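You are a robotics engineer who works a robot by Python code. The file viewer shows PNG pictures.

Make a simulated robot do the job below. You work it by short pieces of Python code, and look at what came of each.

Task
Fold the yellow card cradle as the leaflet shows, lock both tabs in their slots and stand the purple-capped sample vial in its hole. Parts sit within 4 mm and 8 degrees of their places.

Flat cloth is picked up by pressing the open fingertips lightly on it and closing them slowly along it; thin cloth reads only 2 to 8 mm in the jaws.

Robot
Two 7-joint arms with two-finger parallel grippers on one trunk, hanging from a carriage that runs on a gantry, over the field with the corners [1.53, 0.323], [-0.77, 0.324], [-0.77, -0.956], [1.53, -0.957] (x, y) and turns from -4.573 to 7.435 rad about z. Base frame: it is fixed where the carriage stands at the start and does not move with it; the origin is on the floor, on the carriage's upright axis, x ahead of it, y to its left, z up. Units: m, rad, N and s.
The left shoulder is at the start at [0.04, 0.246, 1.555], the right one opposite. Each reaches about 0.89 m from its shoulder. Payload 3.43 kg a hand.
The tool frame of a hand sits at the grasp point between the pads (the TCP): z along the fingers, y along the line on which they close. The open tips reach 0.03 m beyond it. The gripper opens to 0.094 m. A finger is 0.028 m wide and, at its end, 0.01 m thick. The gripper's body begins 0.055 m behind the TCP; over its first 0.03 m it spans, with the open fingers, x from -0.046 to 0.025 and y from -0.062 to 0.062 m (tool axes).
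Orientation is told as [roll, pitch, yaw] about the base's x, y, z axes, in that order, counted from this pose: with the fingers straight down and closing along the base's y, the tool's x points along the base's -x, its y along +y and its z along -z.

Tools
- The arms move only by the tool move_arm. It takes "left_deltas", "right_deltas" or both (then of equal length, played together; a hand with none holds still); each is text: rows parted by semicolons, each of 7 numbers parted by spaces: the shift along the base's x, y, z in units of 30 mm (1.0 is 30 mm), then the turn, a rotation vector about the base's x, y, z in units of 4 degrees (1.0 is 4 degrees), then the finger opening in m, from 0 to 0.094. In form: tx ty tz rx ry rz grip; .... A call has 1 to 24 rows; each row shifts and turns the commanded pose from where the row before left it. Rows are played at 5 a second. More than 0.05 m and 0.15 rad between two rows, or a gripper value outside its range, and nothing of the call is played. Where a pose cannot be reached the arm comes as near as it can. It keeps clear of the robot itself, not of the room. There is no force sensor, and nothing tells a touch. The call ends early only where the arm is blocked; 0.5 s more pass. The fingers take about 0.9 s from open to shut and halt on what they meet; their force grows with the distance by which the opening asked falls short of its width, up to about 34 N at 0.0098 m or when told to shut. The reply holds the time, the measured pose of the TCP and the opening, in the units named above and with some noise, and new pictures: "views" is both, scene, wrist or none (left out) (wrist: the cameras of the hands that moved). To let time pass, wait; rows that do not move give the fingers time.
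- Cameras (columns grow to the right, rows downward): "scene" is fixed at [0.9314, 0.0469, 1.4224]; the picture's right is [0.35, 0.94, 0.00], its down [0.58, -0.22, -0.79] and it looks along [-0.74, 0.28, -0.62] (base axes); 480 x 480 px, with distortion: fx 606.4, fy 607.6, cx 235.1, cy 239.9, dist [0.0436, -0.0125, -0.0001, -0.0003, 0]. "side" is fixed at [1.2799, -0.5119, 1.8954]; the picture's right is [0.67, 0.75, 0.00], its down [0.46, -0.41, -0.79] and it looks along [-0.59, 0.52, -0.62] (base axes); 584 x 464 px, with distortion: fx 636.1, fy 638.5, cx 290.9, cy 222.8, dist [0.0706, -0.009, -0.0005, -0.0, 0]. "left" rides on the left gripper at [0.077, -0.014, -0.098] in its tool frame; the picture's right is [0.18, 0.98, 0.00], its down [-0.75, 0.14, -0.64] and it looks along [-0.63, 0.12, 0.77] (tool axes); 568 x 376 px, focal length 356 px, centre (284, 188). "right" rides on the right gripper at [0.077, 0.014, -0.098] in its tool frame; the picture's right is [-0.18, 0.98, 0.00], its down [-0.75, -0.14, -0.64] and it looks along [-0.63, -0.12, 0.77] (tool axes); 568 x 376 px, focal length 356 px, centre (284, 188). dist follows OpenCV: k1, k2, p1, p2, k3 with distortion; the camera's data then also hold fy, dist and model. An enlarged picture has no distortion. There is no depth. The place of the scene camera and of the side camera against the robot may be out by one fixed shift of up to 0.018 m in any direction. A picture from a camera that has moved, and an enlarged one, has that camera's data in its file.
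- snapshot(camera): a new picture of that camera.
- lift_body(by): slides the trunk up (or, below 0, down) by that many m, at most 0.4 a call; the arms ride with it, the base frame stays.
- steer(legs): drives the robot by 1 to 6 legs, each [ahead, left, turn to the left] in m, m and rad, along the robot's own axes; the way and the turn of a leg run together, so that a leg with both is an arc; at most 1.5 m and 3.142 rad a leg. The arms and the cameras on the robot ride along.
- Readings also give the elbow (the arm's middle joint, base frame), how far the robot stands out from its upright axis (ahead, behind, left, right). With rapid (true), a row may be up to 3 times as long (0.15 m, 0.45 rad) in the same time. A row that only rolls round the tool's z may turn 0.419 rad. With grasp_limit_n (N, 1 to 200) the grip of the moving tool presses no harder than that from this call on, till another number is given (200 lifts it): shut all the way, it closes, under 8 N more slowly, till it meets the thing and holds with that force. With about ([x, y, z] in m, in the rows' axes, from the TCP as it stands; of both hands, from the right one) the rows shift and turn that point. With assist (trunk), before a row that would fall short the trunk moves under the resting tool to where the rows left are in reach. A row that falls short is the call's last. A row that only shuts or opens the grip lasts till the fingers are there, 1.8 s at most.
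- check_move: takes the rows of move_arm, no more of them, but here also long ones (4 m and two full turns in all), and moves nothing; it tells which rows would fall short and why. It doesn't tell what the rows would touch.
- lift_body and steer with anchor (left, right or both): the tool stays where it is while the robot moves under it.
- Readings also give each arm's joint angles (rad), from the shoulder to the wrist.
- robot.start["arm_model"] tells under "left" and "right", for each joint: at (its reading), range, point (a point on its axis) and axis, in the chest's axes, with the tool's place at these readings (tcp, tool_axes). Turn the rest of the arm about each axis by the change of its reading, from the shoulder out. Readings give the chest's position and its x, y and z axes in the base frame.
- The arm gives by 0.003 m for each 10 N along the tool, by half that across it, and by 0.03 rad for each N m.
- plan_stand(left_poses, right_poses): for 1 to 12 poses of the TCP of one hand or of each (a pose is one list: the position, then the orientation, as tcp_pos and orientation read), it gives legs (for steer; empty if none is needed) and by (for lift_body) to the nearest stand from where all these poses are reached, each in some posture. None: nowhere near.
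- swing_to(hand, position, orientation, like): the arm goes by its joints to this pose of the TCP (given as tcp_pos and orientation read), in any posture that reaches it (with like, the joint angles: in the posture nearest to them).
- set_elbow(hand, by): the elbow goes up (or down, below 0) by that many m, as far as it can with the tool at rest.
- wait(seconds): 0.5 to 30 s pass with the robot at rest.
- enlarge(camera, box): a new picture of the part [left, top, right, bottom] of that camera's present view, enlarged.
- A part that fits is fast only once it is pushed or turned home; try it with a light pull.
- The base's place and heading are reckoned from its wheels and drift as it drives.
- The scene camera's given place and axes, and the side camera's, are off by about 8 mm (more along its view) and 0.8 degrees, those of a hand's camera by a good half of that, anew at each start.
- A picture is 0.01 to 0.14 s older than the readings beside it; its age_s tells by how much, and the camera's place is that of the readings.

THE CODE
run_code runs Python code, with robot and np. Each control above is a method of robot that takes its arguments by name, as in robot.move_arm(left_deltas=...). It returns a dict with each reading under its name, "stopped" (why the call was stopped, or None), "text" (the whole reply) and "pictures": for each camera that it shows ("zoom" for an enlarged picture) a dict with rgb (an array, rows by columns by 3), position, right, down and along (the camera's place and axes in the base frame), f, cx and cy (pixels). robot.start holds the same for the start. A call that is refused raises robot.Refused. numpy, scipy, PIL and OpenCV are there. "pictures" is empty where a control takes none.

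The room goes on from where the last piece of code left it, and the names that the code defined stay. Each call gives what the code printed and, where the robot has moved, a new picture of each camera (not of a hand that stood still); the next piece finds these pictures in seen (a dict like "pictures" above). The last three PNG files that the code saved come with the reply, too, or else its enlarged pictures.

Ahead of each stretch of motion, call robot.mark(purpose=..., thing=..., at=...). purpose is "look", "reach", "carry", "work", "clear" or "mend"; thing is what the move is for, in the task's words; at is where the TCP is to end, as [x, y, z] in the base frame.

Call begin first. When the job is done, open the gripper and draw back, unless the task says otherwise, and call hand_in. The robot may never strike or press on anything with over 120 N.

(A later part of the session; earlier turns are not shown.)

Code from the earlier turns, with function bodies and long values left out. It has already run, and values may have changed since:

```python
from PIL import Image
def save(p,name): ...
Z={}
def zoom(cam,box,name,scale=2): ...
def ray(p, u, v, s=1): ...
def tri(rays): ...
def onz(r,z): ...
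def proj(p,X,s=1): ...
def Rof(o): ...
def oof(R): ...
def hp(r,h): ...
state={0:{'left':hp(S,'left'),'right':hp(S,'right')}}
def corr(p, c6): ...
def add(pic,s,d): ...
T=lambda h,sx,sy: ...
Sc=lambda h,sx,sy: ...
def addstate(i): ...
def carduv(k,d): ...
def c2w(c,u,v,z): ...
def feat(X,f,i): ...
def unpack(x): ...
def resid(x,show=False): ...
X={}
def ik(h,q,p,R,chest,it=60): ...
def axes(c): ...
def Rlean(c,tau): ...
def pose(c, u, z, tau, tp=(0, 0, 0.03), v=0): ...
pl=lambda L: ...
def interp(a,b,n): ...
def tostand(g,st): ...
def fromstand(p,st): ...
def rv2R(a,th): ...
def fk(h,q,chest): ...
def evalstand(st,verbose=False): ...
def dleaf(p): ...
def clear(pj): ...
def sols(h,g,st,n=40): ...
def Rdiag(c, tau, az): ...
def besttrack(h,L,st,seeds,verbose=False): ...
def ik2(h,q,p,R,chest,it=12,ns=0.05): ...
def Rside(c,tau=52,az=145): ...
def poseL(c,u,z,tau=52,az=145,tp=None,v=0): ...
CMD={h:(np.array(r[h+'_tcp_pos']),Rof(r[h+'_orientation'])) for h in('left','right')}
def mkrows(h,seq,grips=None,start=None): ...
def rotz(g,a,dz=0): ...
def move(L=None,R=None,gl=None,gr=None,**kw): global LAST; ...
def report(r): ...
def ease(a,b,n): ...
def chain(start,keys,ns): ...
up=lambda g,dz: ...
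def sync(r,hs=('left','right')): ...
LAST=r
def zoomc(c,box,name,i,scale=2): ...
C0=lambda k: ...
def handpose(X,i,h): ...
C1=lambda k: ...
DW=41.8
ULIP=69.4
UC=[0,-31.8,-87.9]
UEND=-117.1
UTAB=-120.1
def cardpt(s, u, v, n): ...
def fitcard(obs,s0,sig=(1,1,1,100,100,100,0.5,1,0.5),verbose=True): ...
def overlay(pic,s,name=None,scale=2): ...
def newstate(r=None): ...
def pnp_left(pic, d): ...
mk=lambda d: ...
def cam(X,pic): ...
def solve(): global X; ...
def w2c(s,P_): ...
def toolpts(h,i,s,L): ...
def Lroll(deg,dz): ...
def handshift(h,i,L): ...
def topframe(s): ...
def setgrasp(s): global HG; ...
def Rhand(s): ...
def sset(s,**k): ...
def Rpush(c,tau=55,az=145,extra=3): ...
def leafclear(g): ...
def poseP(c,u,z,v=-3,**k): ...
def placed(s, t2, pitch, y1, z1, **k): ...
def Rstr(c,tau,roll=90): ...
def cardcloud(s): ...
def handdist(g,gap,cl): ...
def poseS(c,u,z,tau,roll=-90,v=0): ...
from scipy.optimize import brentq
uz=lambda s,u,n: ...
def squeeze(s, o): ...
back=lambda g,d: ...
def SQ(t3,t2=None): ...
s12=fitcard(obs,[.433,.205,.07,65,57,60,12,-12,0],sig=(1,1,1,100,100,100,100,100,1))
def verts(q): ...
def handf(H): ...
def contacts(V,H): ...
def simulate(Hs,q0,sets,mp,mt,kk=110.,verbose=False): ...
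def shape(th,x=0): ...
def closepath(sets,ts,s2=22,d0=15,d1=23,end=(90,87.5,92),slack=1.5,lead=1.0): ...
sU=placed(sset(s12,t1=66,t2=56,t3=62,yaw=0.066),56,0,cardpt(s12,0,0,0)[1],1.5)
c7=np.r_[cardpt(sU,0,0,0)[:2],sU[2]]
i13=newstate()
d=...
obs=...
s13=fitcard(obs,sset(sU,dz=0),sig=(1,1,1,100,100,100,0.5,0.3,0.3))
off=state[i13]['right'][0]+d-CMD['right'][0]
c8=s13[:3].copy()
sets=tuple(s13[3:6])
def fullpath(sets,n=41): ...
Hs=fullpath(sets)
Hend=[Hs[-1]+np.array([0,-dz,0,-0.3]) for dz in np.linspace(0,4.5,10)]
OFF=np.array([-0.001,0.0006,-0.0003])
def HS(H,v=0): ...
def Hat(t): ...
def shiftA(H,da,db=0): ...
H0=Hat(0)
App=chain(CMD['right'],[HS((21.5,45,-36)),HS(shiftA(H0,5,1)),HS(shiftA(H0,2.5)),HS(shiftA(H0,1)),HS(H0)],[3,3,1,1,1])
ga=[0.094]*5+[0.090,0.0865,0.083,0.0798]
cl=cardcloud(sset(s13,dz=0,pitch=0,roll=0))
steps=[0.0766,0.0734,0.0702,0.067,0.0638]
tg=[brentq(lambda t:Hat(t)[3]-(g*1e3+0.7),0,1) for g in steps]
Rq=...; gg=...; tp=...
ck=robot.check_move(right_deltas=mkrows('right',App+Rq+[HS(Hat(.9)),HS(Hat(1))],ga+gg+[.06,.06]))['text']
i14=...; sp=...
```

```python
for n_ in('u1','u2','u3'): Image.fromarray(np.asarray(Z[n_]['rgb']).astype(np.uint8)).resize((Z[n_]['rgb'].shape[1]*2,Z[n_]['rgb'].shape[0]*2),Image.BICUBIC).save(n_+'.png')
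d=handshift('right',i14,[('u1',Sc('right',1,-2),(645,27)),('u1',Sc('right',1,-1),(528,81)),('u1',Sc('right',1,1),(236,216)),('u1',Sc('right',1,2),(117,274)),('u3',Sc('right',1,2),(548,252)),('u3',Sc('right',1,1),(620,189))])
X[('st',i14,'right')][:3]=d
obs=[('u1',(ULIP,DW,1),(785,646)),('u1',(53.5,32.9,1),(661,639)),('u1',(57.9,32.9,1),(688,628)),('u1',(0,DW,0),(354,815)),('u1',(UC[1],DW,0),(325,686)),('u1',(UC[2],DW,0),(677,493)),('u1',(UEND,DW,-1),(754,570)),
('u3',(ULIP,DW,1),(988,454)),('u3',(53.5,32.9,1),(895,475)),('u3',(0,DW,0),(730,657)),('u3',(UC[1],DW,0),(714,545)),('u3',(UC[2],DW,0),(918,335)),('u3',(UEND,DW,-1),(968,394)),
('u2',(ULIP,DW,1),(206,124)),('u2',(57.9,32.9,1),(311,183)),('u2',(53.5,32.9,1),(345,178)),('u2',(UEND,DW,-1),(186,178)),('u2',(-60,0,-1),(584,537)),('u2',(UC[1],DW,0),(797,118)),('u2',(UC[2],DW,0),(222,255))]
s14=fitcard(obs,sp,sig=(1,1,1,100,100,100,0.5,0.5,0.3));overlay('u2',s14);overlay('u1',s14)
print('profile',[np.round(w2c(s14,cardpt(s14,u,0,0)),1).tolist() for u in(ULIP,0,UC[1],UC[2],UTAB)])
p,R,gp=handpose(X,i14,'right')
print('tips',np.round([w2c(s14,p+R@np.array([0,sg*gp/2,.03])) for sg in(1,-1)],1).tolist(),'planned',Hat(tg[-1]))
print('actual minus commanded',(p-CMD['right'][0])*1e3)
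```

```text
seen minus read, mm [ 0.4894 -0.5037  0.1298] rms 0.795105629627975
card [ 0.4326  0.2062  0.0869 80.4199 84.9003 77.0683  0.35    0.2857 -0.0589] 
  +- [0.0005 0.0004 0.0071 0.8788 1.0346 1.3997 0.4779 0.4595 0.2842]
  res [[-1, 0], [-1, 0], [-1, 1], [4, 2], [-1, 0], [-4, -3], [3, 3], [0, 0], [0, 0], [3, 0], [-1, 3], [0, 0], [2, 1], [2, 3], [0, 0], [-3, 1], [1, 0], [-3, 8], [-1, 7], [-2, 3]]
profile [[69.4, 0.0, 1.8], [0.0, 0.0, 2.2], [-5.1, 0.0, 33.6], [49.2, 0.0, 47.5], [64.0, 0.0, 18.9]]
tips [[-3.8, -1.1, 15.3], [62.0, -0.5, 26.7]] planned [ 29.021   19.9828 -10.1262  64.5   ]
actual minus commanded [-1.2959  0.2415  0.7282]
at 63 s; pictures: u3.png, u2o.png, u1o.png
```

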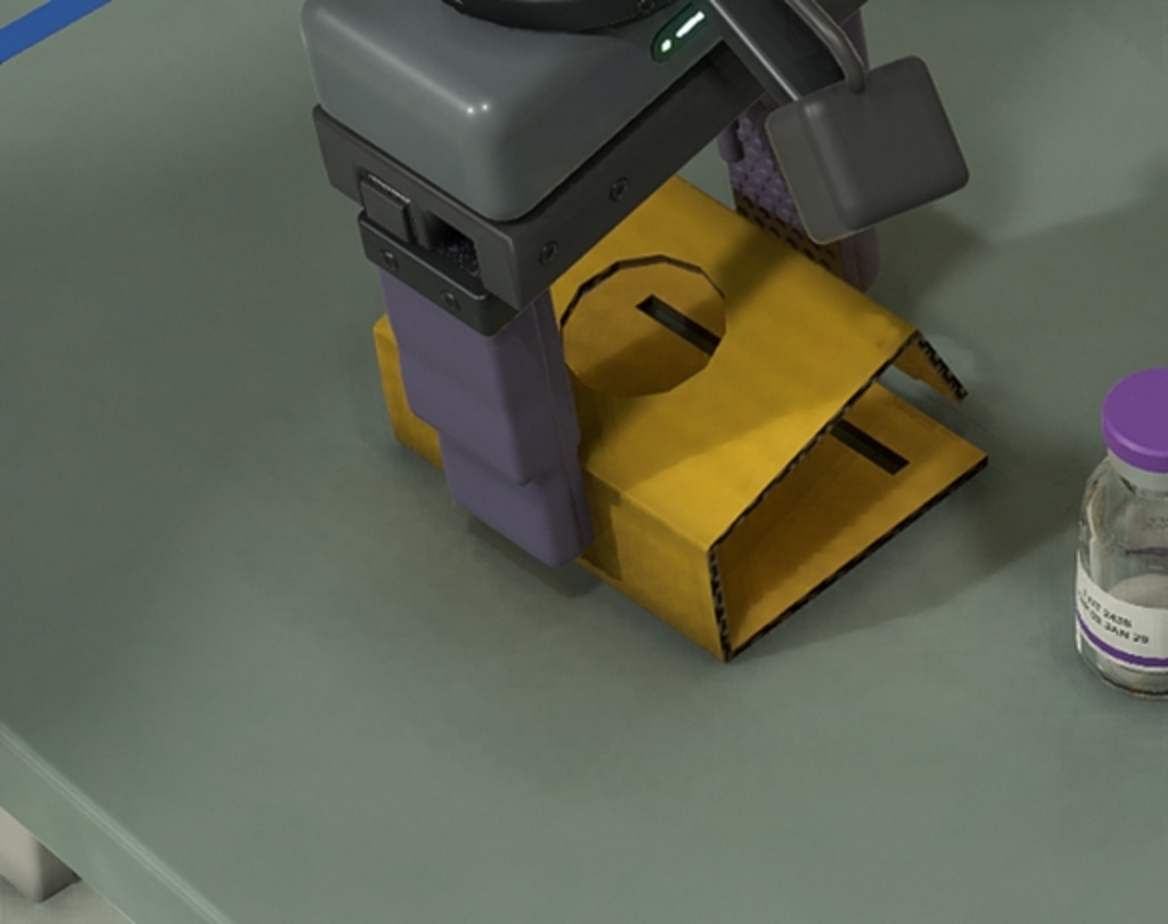

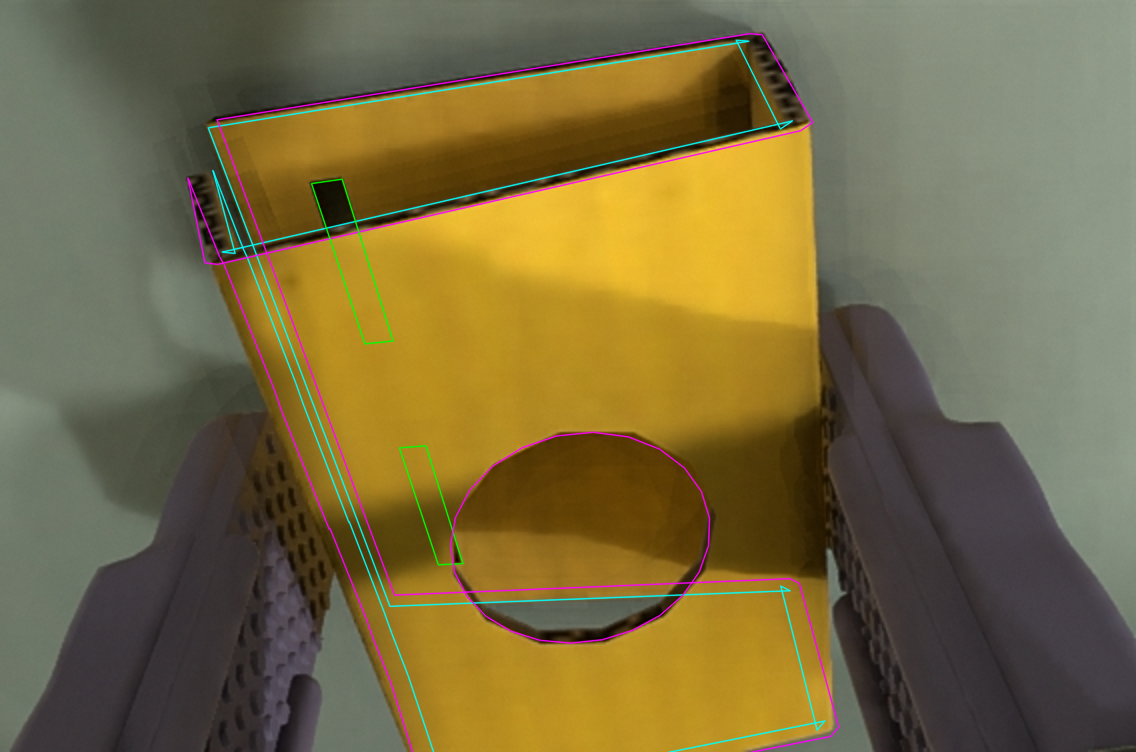

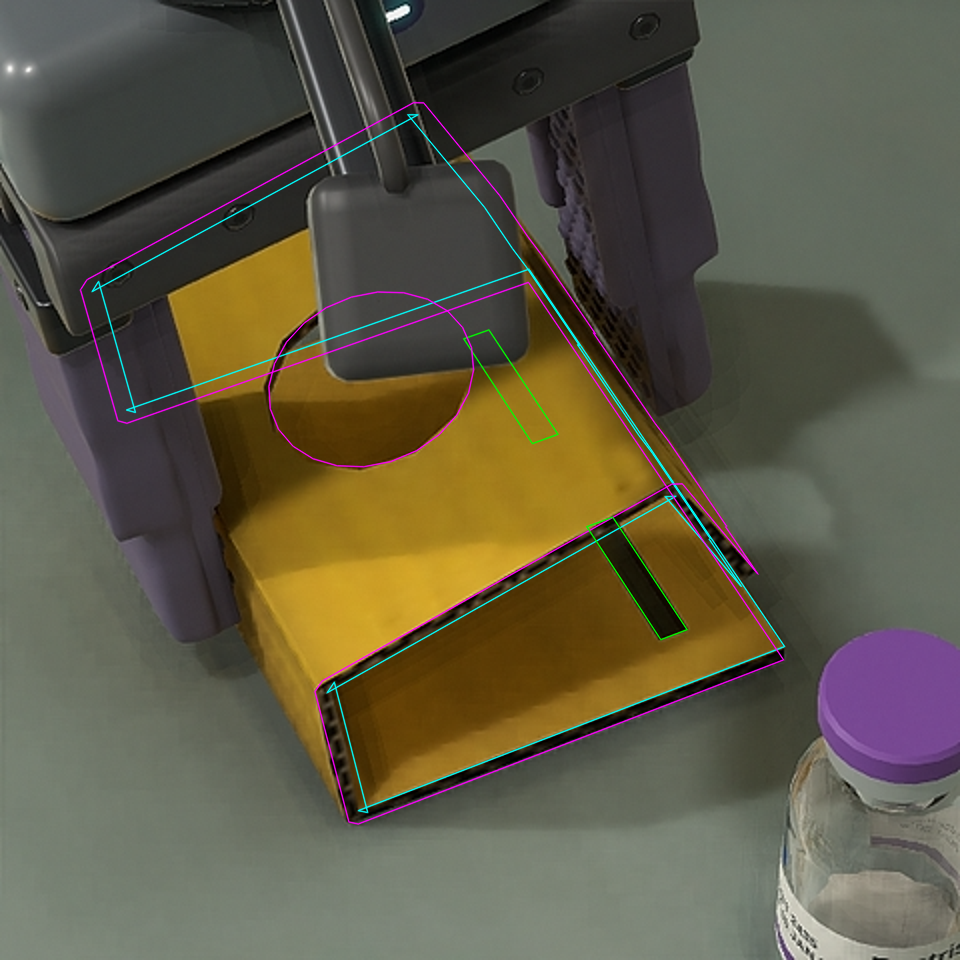

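```python
c8=s14[:3].copy();OFF=np.array([-0.001,0.0003,0.0005])
Rq=[HS(h) for h in[(28.9,19.0,-7.3),(28.6,17.2,-4.5),(28.3,15.8,-2),(28.1,14.7,0),(28.1,14.7,0)]]
r=move(R=Rq,gr=[0.060,0.060,0.0555,0.0555,0.0555])
i15=newstate();zoomc('scene',[195,320,295,420],'v1',i15);zoomc('right',[140,0,440,200],'v2',i15);zoomc('side',[245,260,325,324],'v3',i15)
```

```text
t 64.1 stopped None {"right joints allow a turn about the tool's z of": [2.967, -3.491]}
left [0.3053 0.2897 0.9197] err mm [ 2.   0.6 -0.5] rot [-0.001 -0.006 -0.004] grip 0.0 q [-0.024, 0.705, -0.347, 2.182, -0.819, -0.429, -0.398] elb [-0.1673, 0.4313, 1.0051]
right [0.4298 0.2364 0.844 ] err mm [-1.4  2.5  0.1] rot [ 0.    -0.002 -0.002] grip 0.0579 q [1.588, 0.016, -2.161, 1.349, -0.995, 0.138, 0.225] elb [0.4409, -0.0123, 1.2602]
at 64 s; pictures: scene, right, side, v1.png, v2.png, v3.png
```

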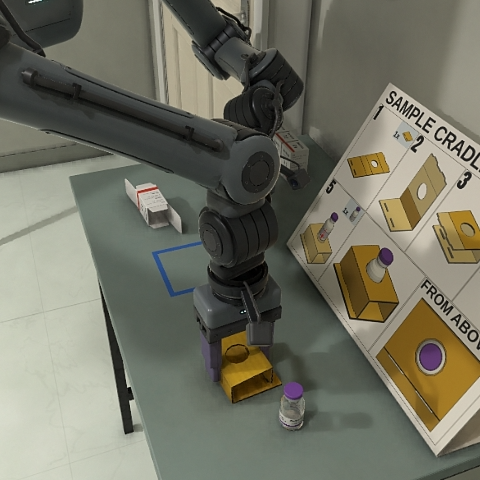

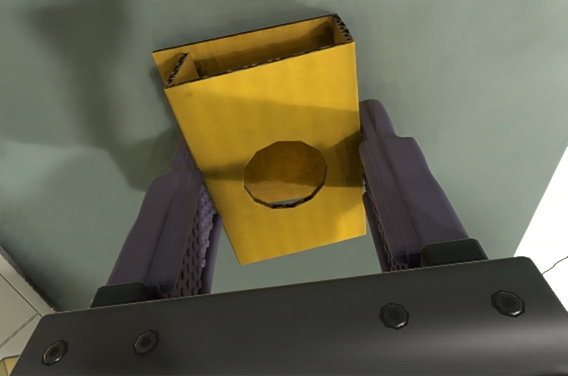

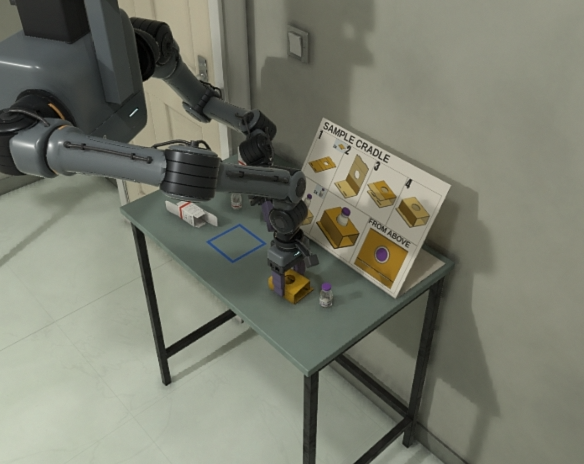

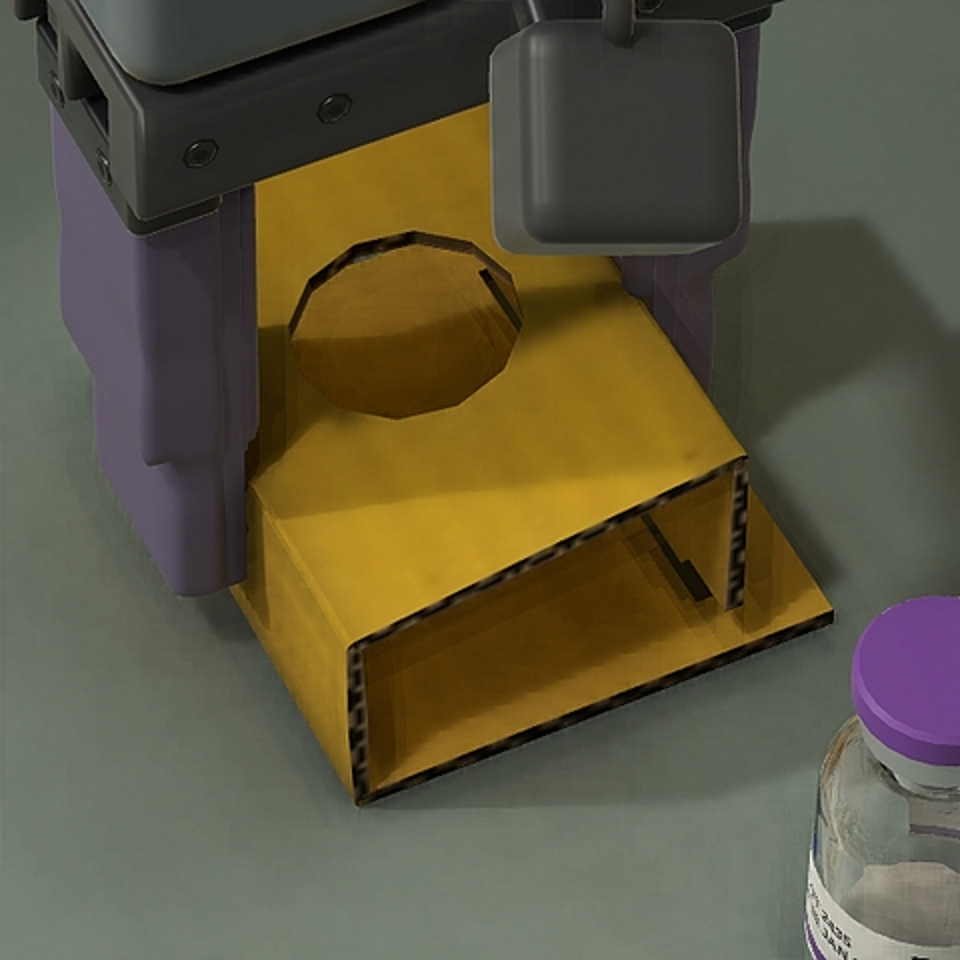

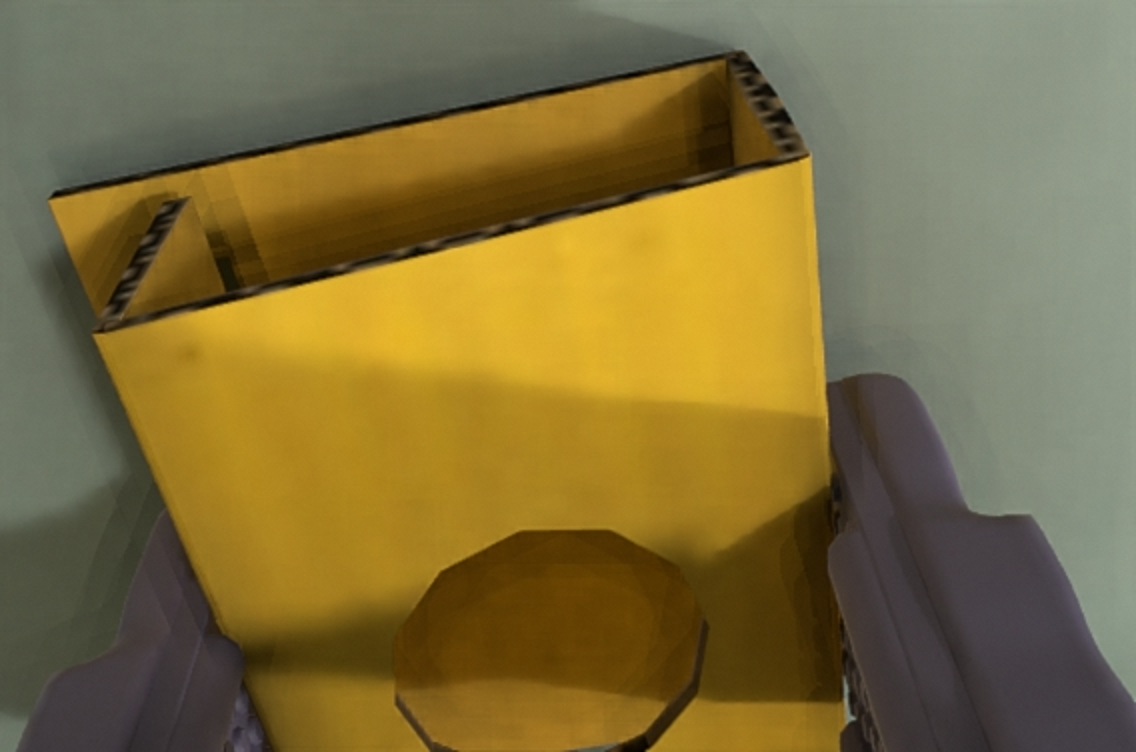

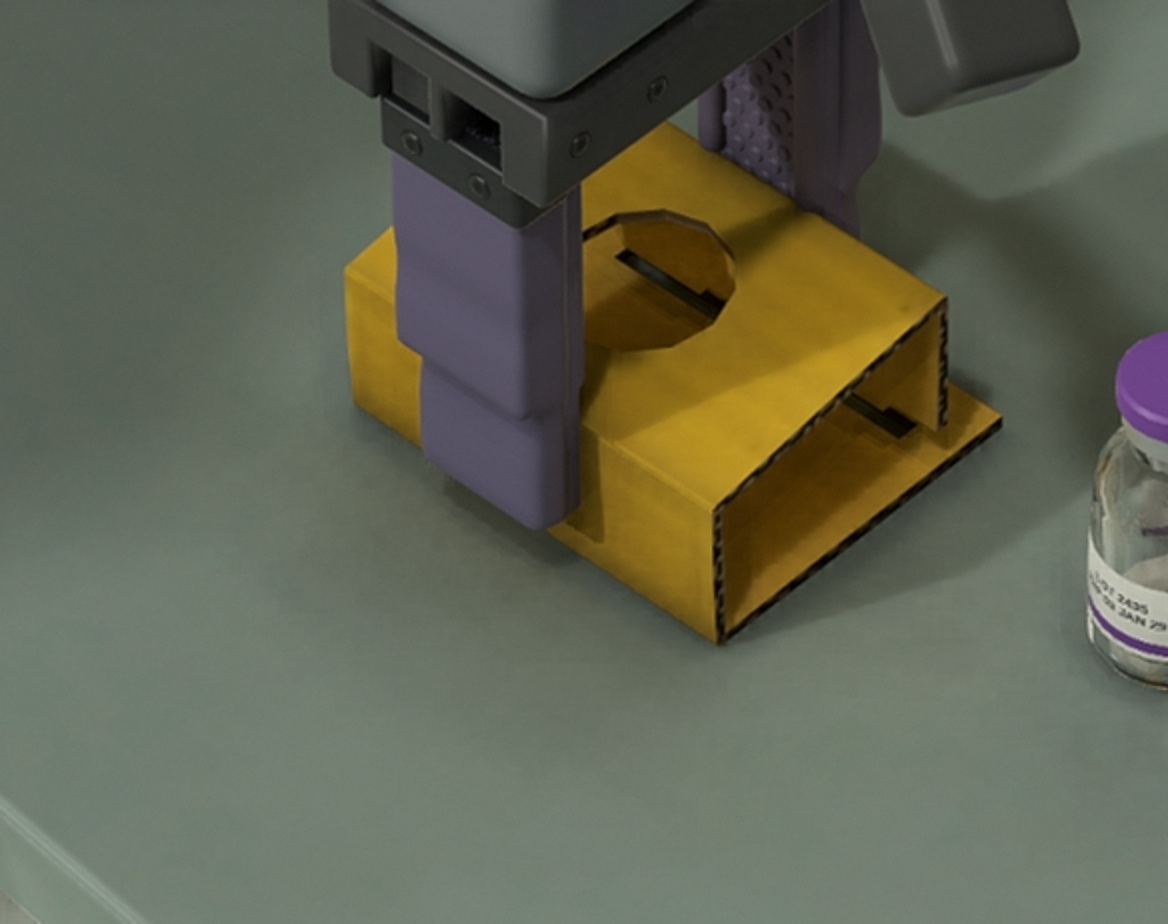

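```python
d=handshift('right',i15,[('v1',Sc('right',1,1),(334,108)),('v1',Sc('right',1,2),(201,153)),('v3',Sc('right',1,2),(580,145)),('v3',Sc('right',1,1),(657,89))])
X[('st',i15,'right')][:3]=d
obs=[('v1',(ULIP,DW,1),(834,610)),('v1',(53.5,32.9,1),(695,602)),('v1',(57.9,32.9,1),(712,596)),('v1',(0,DW,0),(363,799)),('v1',(UC[1],DW,0),(355,648)),('v1',(UC[2],DW,0),(741,463)),('v1',(UEND,DW,0),(735,607)),('v1',(-60,0,-1),(405,324)),
('v3',(ULIP,DW,1),(1002,417)),('v3',(53.5,32.9,1),(900,438)),('v3',(53.5,-32.9,1),(615,257)),('v3',(0,DW,0),(722,638)),('v3',(UC[1],DW,0),(717,510)),('v3',(UC[2],DW,0),(943,302)),('v3',(UEND,DW,0),(941,428)),
('v2',(ULIP,DW,1),(50,199)),('v2',(UEND,DW,0),(180,199)),('v2',(0,DW,0),(736,55)),('v2',(UC[1],DW,0),(798,154)),('v2',(UC[2],DW,0),(103,326))]
obs=[o for o in obs if o[2]!=(712,596)]
s15=fitcard(obs,sset(s14,t1=90,t2=85,t3=95),sig=(1,1,1,100,100,100,0.5,0.5,0.3));overlay('v2',s15);overlay('v1',s15)
print('profile',[np.round(w2c(s15,cardpt(s15,u,0,0)),1).tolist() for u in(ULIP,0,UC[1],UC[2],UEND,UTAB)])
p,R,gp=handpose(X,i15,'right')
print('tips',np.round([w2c(s15,p+R@np.array([0,sg*gp/2,.03])) for sg in(1,-1)],1).tolist())
zoomc('scene',[245,355,295,405],'v4',i15)
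```

```text
seen minus read, mm [-0.7886 -1.296   0.5666] rms 0.23771279044177138
card [ 0.4327  0.2088  0.0901 86.7265 85.8537 96.9131  0.3014  0.036  -0.2343] 
  +- [0.0003 0.0003 0.0046 0.7434 0.7724 1.0034 0.3639 0.3953 0.2723]
  res [[-2, -1], [1, 0], [2, 0], [-2, -2], [1, -2], [-1, 1], [1, -2], [-1, 0], [-1, 2], [-1, 1], [2, 3], [0, -1], [1, 1], [1, 0], [0, 0], [-3, -1], [-5, -2], [5, 1], [2, 0]]
profile [[69.4, 0.0, 1.8], [0.0, 0.0, 1.8], [-1.8, 0.1, 33.6], [53.8, 0.2, 40.8], [54.1, 0.0, 11.6], [54.1, 0.0, 8.6]]
tips [[-2.4, -1.4, 14.9], [55.5, -1.1, 14.9]]
at 64 s; pictures: v2o.png, v1o.png, v4.png
```

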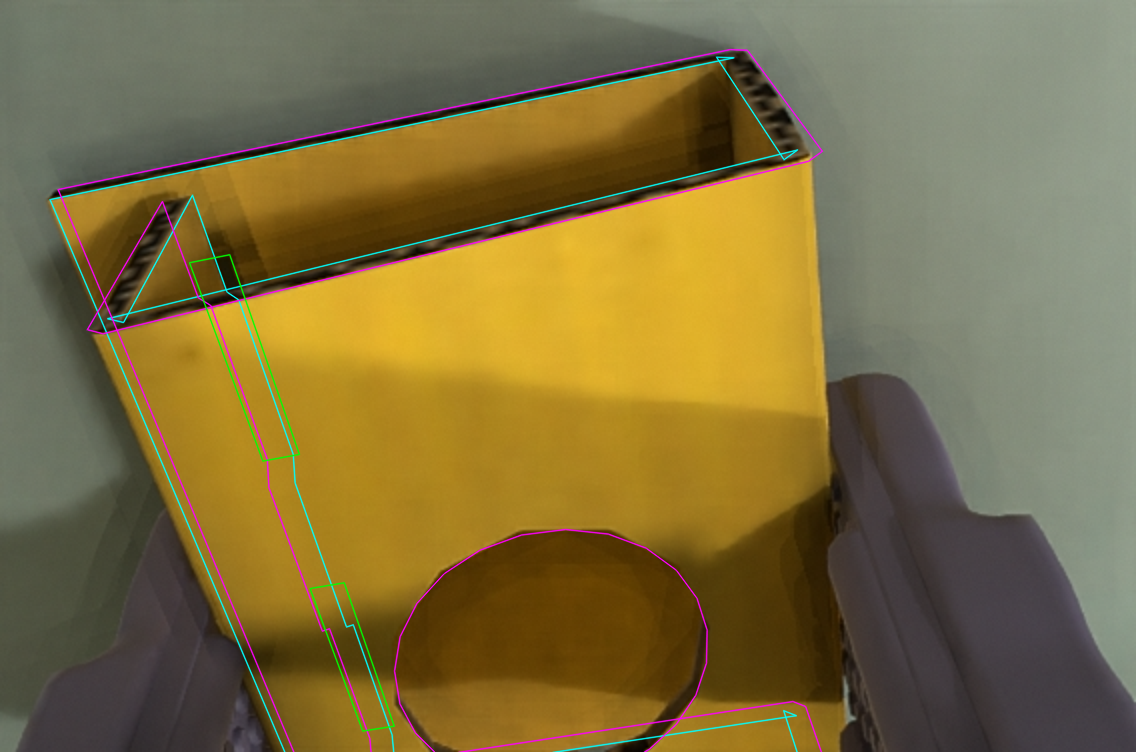

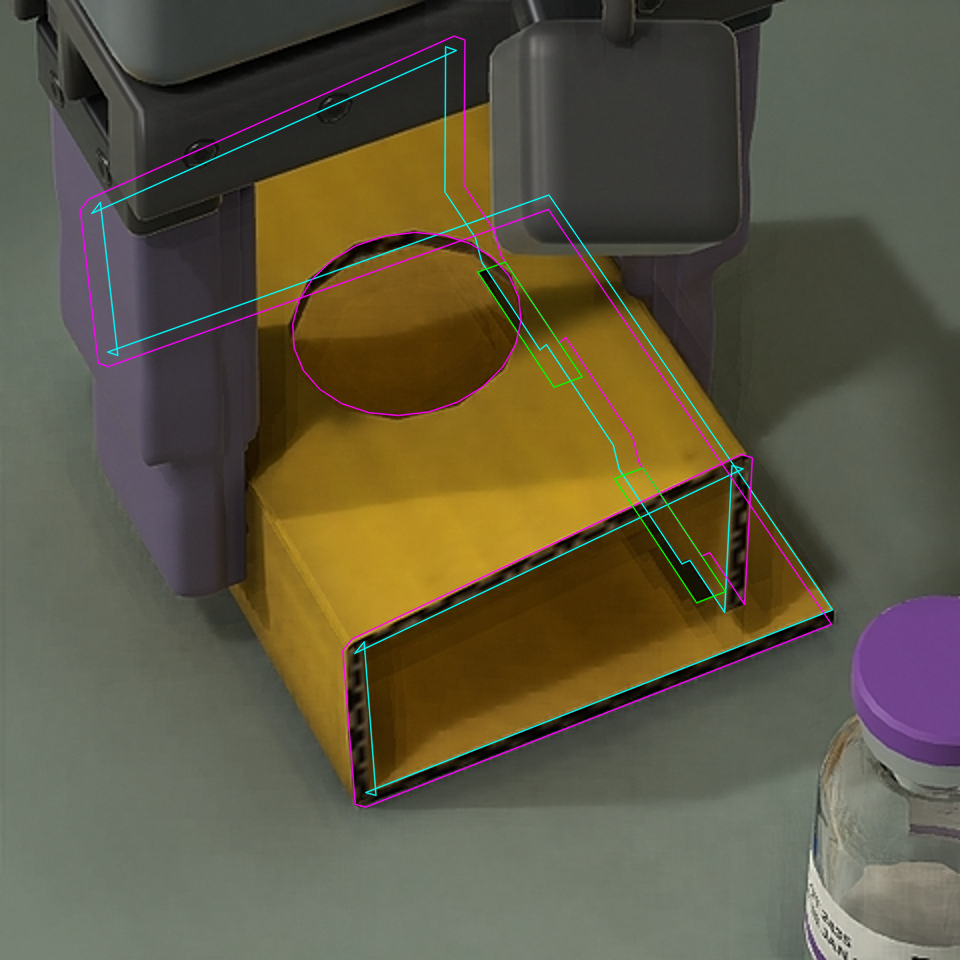

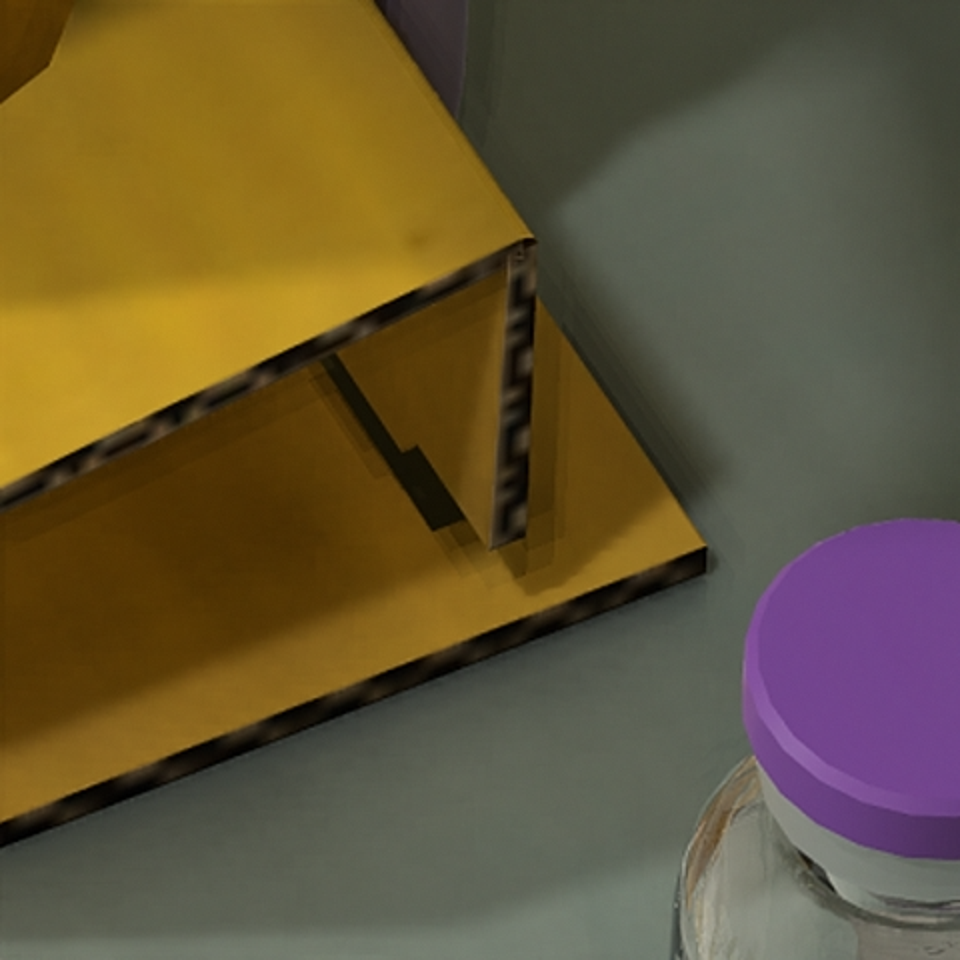

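```python
vv,uu,zz=axes(s15);G=CMD['right']
def rel(G,du,dz,dv=0): return G[0]+(du*uu+dz*zz+dv*vv)/1e3,G[1]
robot.mark(purpose='work',thing='both tabs into their slots',at=[float(a) for a in rel(G,2,-9.5)[0]])
r=move(R=[rel(G,0.6,-1.4),rel(G,1.4,-2.8),rel(G,2.1,-4.2)])
i16=newstate();zoomc('scene',[195,320,295,420],'x1',i16);zoomc('right',[140,0,440,200],'x2',i16);zoomc('side',[245,260,325,324],'x3',i16)
```

```text
t 64.8 stopped None {"right joints allow a turn about the tool's z of": [2.967, -3.491]}
left [0.3066 0.2899 0.9195] err mm [ 3.3  0.8 -0.7] rot [-0.002 -0.008 -0.003] grip 0.0 q [-0.024, 0.705, -0.347, 2.182, -0.819, -0.429, -0.4] elb [-0.1673, 0.4313, 1.0051]
right [0.4298 0.2364 0.8444] err mm [-1.2  0.4  4.7] rot [-0.006 -0.001 -0.002] grip 0.0581 q [1.585, 0.003, -2.162, 1.332, -1.002, 0.147, 0.222] elb [0.4395, -0.0063, 1.2561]
at 65 s; pictures: scene, side, x1.png, x2.png, x3.png
```

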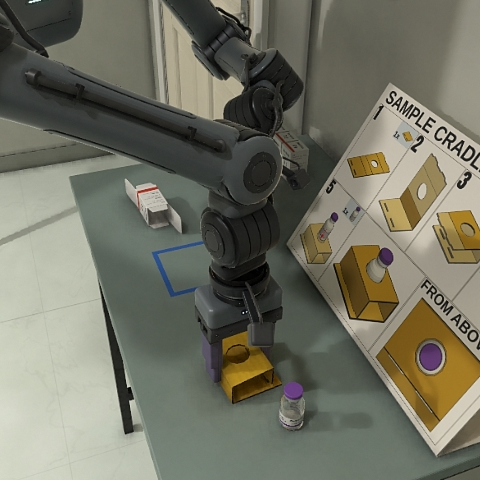

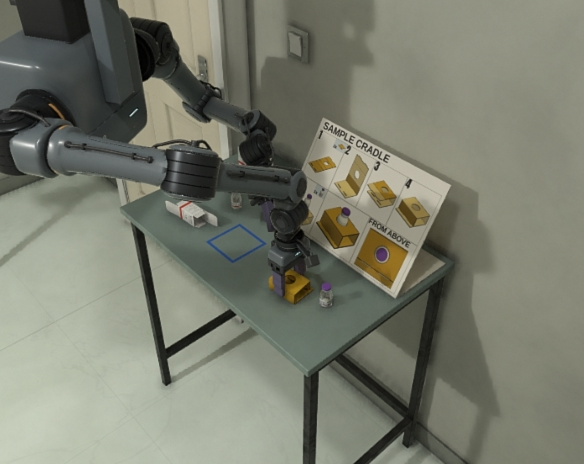

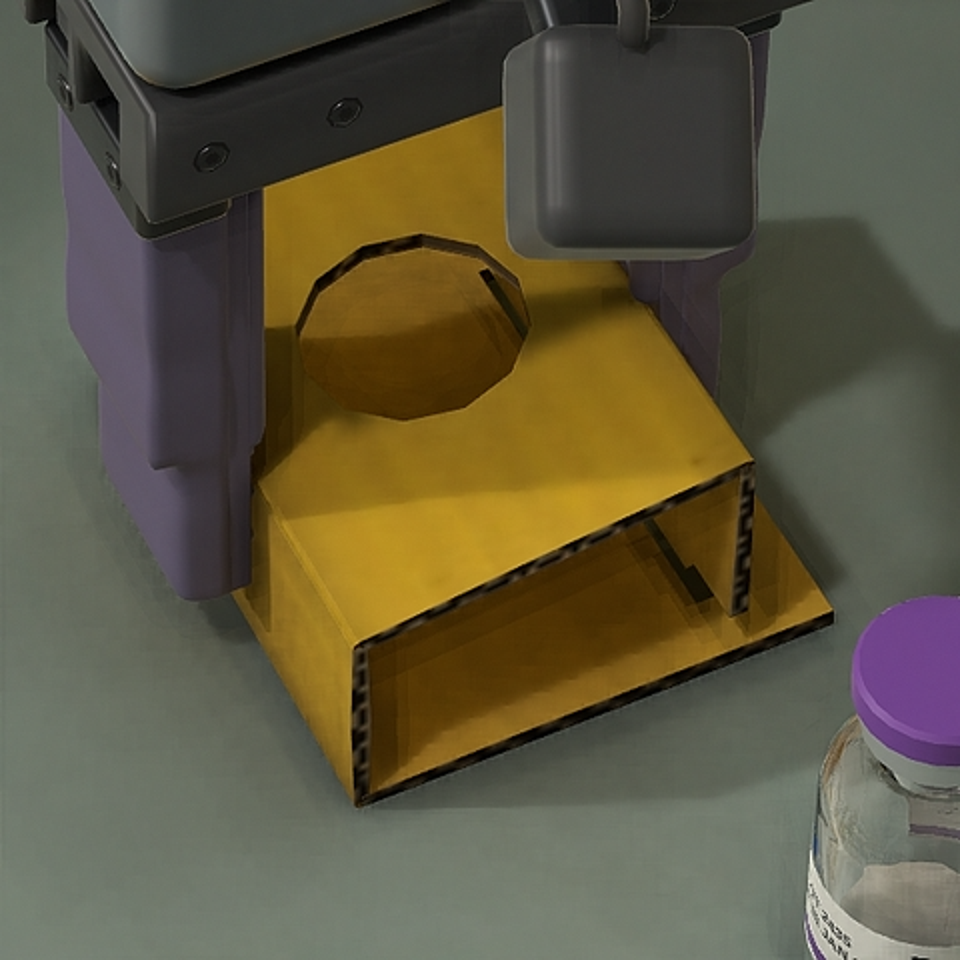

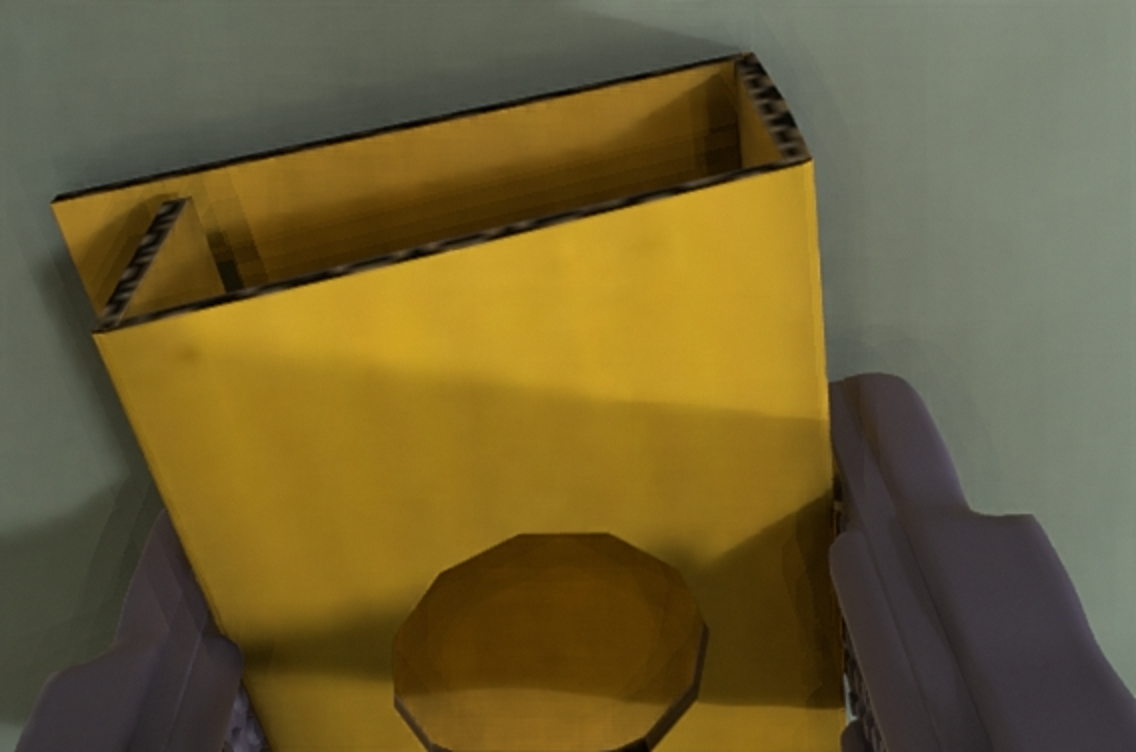

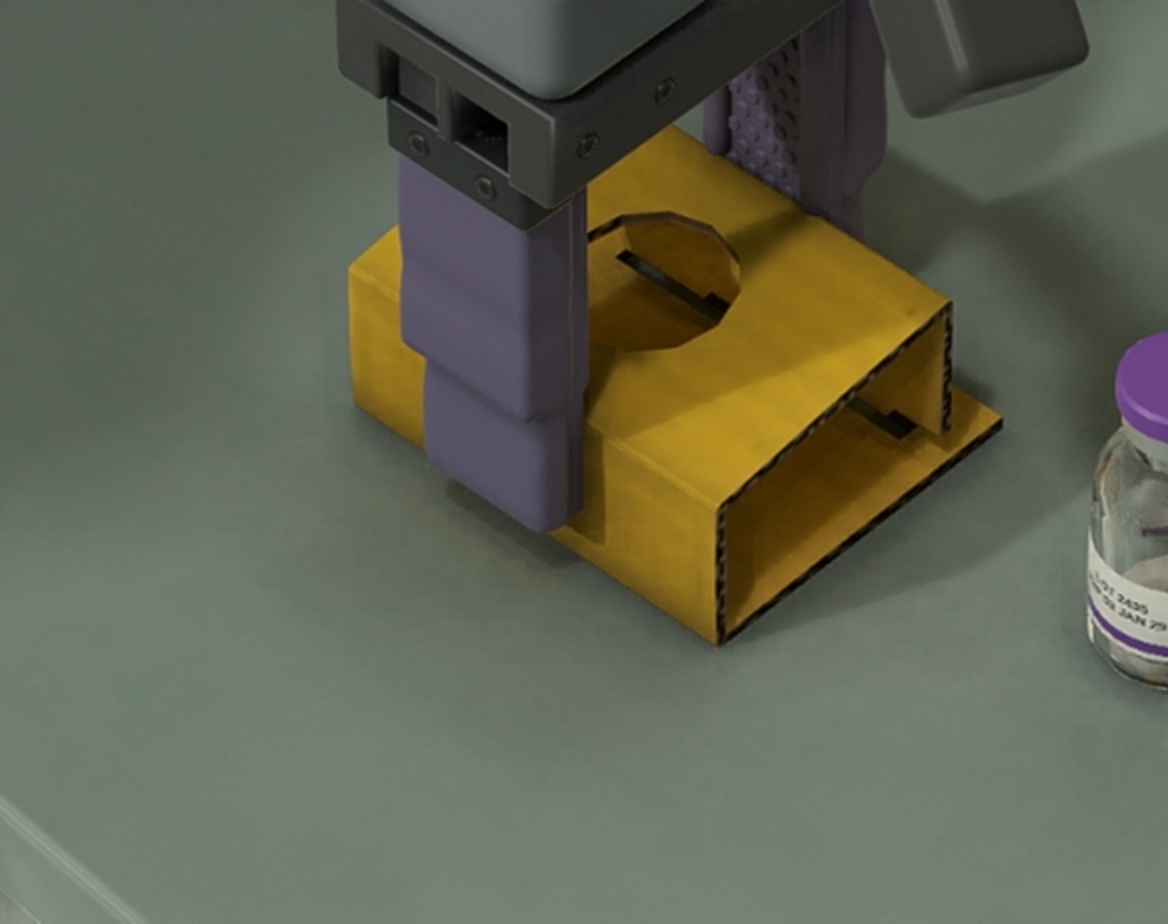

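```python
for q in([1.588,0.016,-2.161,1.349,-0.995,0.138,0.225],LAST['right_joint angles']): print(fromstand(fk('right',q,np.array([0,0,1.27]))[0],(0,0,0.516)))
d=handshift('right',i16,[('x1',Sc('right',1,1),(344,112)),('x1',Sc('right',1,2),(211,157)),('x3',Sc('right',1,2),(587,145)),('x3',Sc('right',1,1),(665,90))])
X[('st',i16,'right')][:3]=d
obs=[('x1',(ULIP,DW,1),(834,611)),('x1',(53.5,32.9,1),(695,604)),('x1',(0,DW,0),(363,800)),('x1',(UC[1],DW,0),(361,650)),('x1',(UC[2],DW,0),(748,469)),('x1',(UEND,DW,0),(740,613)),('x1',(-60,0,-1),(412,327)),
('x3',(ULIP,DW,1),(1002,418)),('x3',(53.5,32.9,1),(900,439)),('x3',(53.5,-32.9,1),(616,258)),('x3',(0,DW,0),(722,639)),('x3',(UC[1],DW,0),(721,510)),('x3',(UC[2],DW,0),(948,306)),('x3',(UEND,DW,0),(946,432)),
('x2',(ULIP,DW,1),(52,203)),('x2',(UEND,DW,0),(180,199)),('x2',(0,DW,0),(745,57)),('x2',(UC[1],DW,0),(800,158)),('x2',(UC[2],DW,0),(103,326))]
s16=fitcard(obs,s15,sig=(1,1,1,100,100,100,0.5,0.5,0.3))
print('profile',[np.round(w2c(s16,cardpt(s16,u,0,0)),1).tolist() for u in(ULIP,0,UC[1],UC[2],UEND,UTAB)])
p,R,gp=handpose(X,i16,'right')
print('tips',np.round([w2c(s16,p+R@np.array([0,sg*gp/2,.03])) for sg in(1,-1)],1).tolist())
```

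```text
[0.4282 0.2367 0.8429]
[0.4276 0.239  0.8423]
seen minus read, mm [-0.2387 -0.6484 -0.3558] rms 0.39841215605399016
card [ 0.433   0.2087  0.0895 88.3197 85.5786 95.9205  0.4475 -0.0927 -0.3807] 
  +- [0.0003 0.0003 0.0046 0.723  0.7659 0.9985 0.3713 0.3888 0.2663]
  res [[-2, 0], [1, 0], [2, 2], [-2, -4], [0, -1], [-1, 1], [1, -2], [0, 0], [0, 3], [-1, 0], [2, 3], [0, -2], [1, 1], [0, 1], [1, 0], [-4, 0], [-8, -1], [2, 2], [2, 0]]
profile [[69.4, 0.0, 1.9], [-0.0, 0.0, 1.8], [-1.0, 0.2, 33.6], [54.8, 0.3, 39.7], [54.9, 0.1, 10.5], [54.9, 0.0, 7.5]]
tips [[-1.9, -1.1, 14.5], [56.2, -0.8, 14.2]]
at 65 s; pictures: none, as the robot has not moved
```

```python
r=move(R=[rel(G,2.2,-4.6),rel(G,2.3,-5.2),rel(G,2.3,-5.7)],grasp_limit_n=6)
i17=newstate();zoomc('scene',[195,320,295,420],'y1',i17);zoomc('right',[140,0,440,200],'y2',i17);zoomc('side',[245,260,325,324],'y3',i17)
```

```text
t 65.5 stopped None {"right joints allow a turn about the tool's z of": [2.967, -3.491]}
left [0.3065 0.2901 0.9194] err mm [ 3.2  1.  -0.8] rot [-0.002 -0.008 -0.003] grip 0.0 q [-0.024, 0.705, -0.347, 2.182, -0.819, -0.429, -0.398] elb [-0.1673, 0.4313, 1.0051]
right [0.43   0.2369 0.8413] err mm [-1.   0.7  3.1] rot [-0.006 -0.007 -0.005] grip 0.0587 q [1.581, 0.002, -2.164, 1.328, -1.0, 0.143, 0.223] elb [0.4365, -0.0074, 1.2567]
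at 66 s; pictures: scene, side, y1.png, y2.png, y3.png
```

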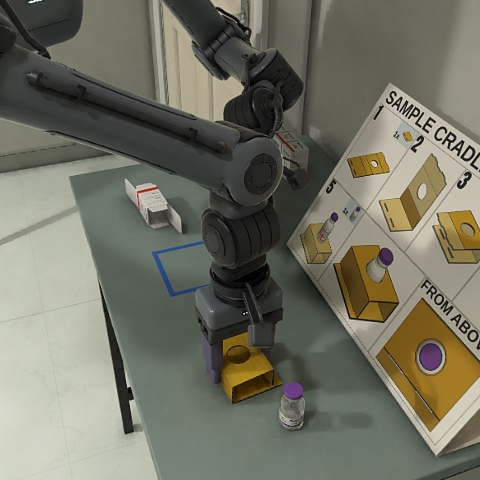

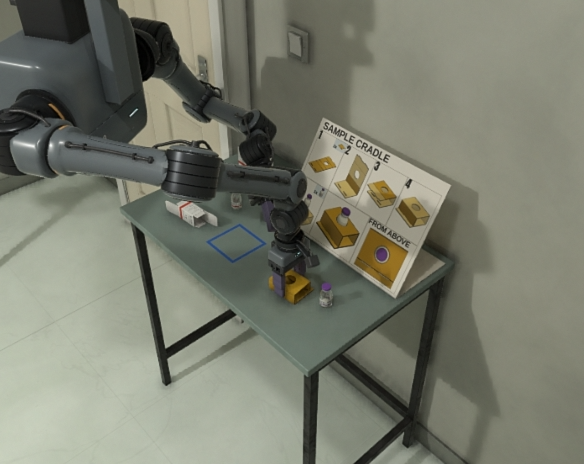

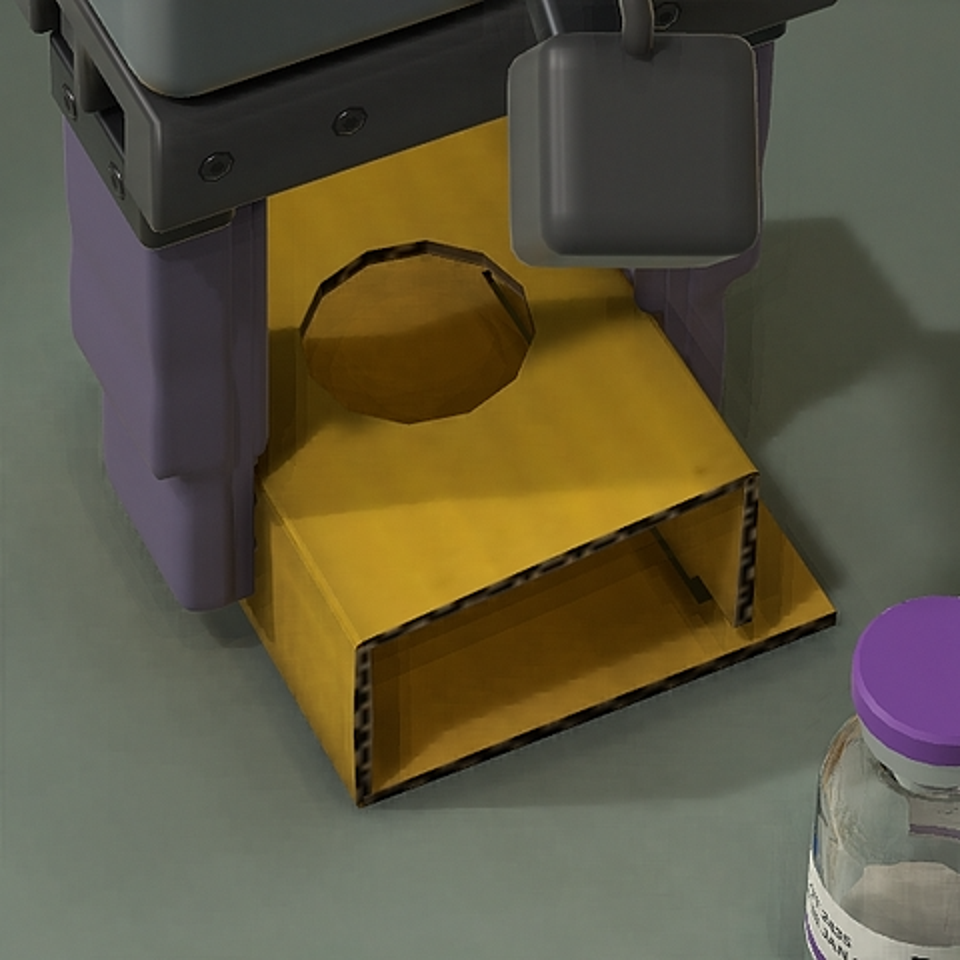

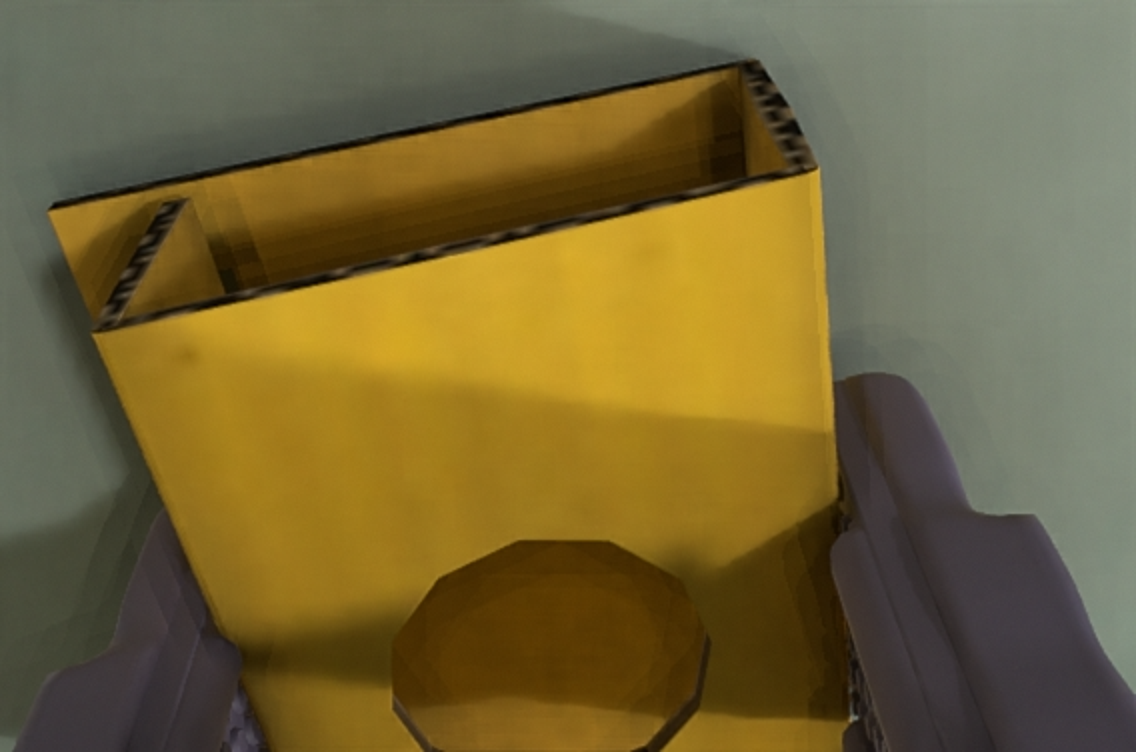

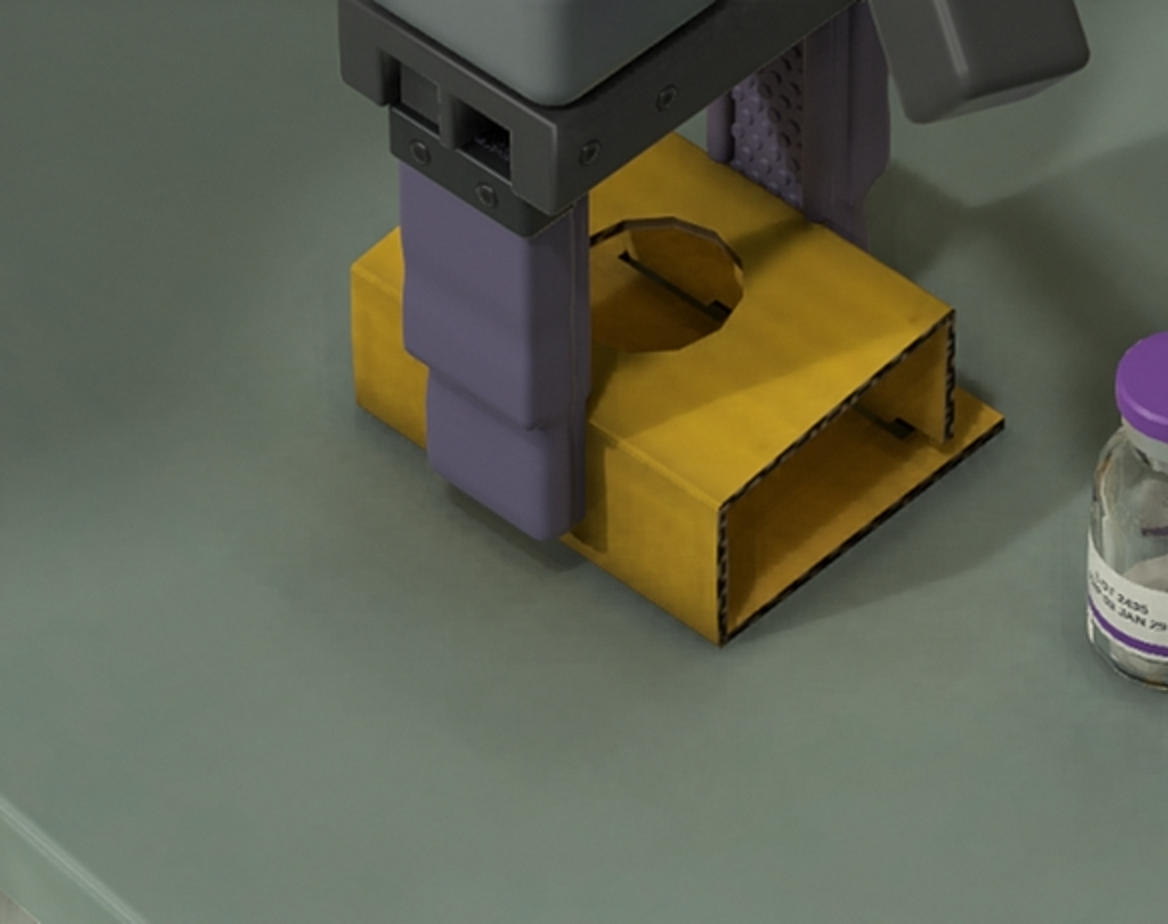

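```python
zoomc('scene',[195,320,295,420],'z1',17)
zoomc('side',[245,260,325,324],'z2',17)
zoomc('right',[140,0,440,200],'z3',17)
```

```text
at 66 s; pictures: z1.png, z2.png, z3.png
```

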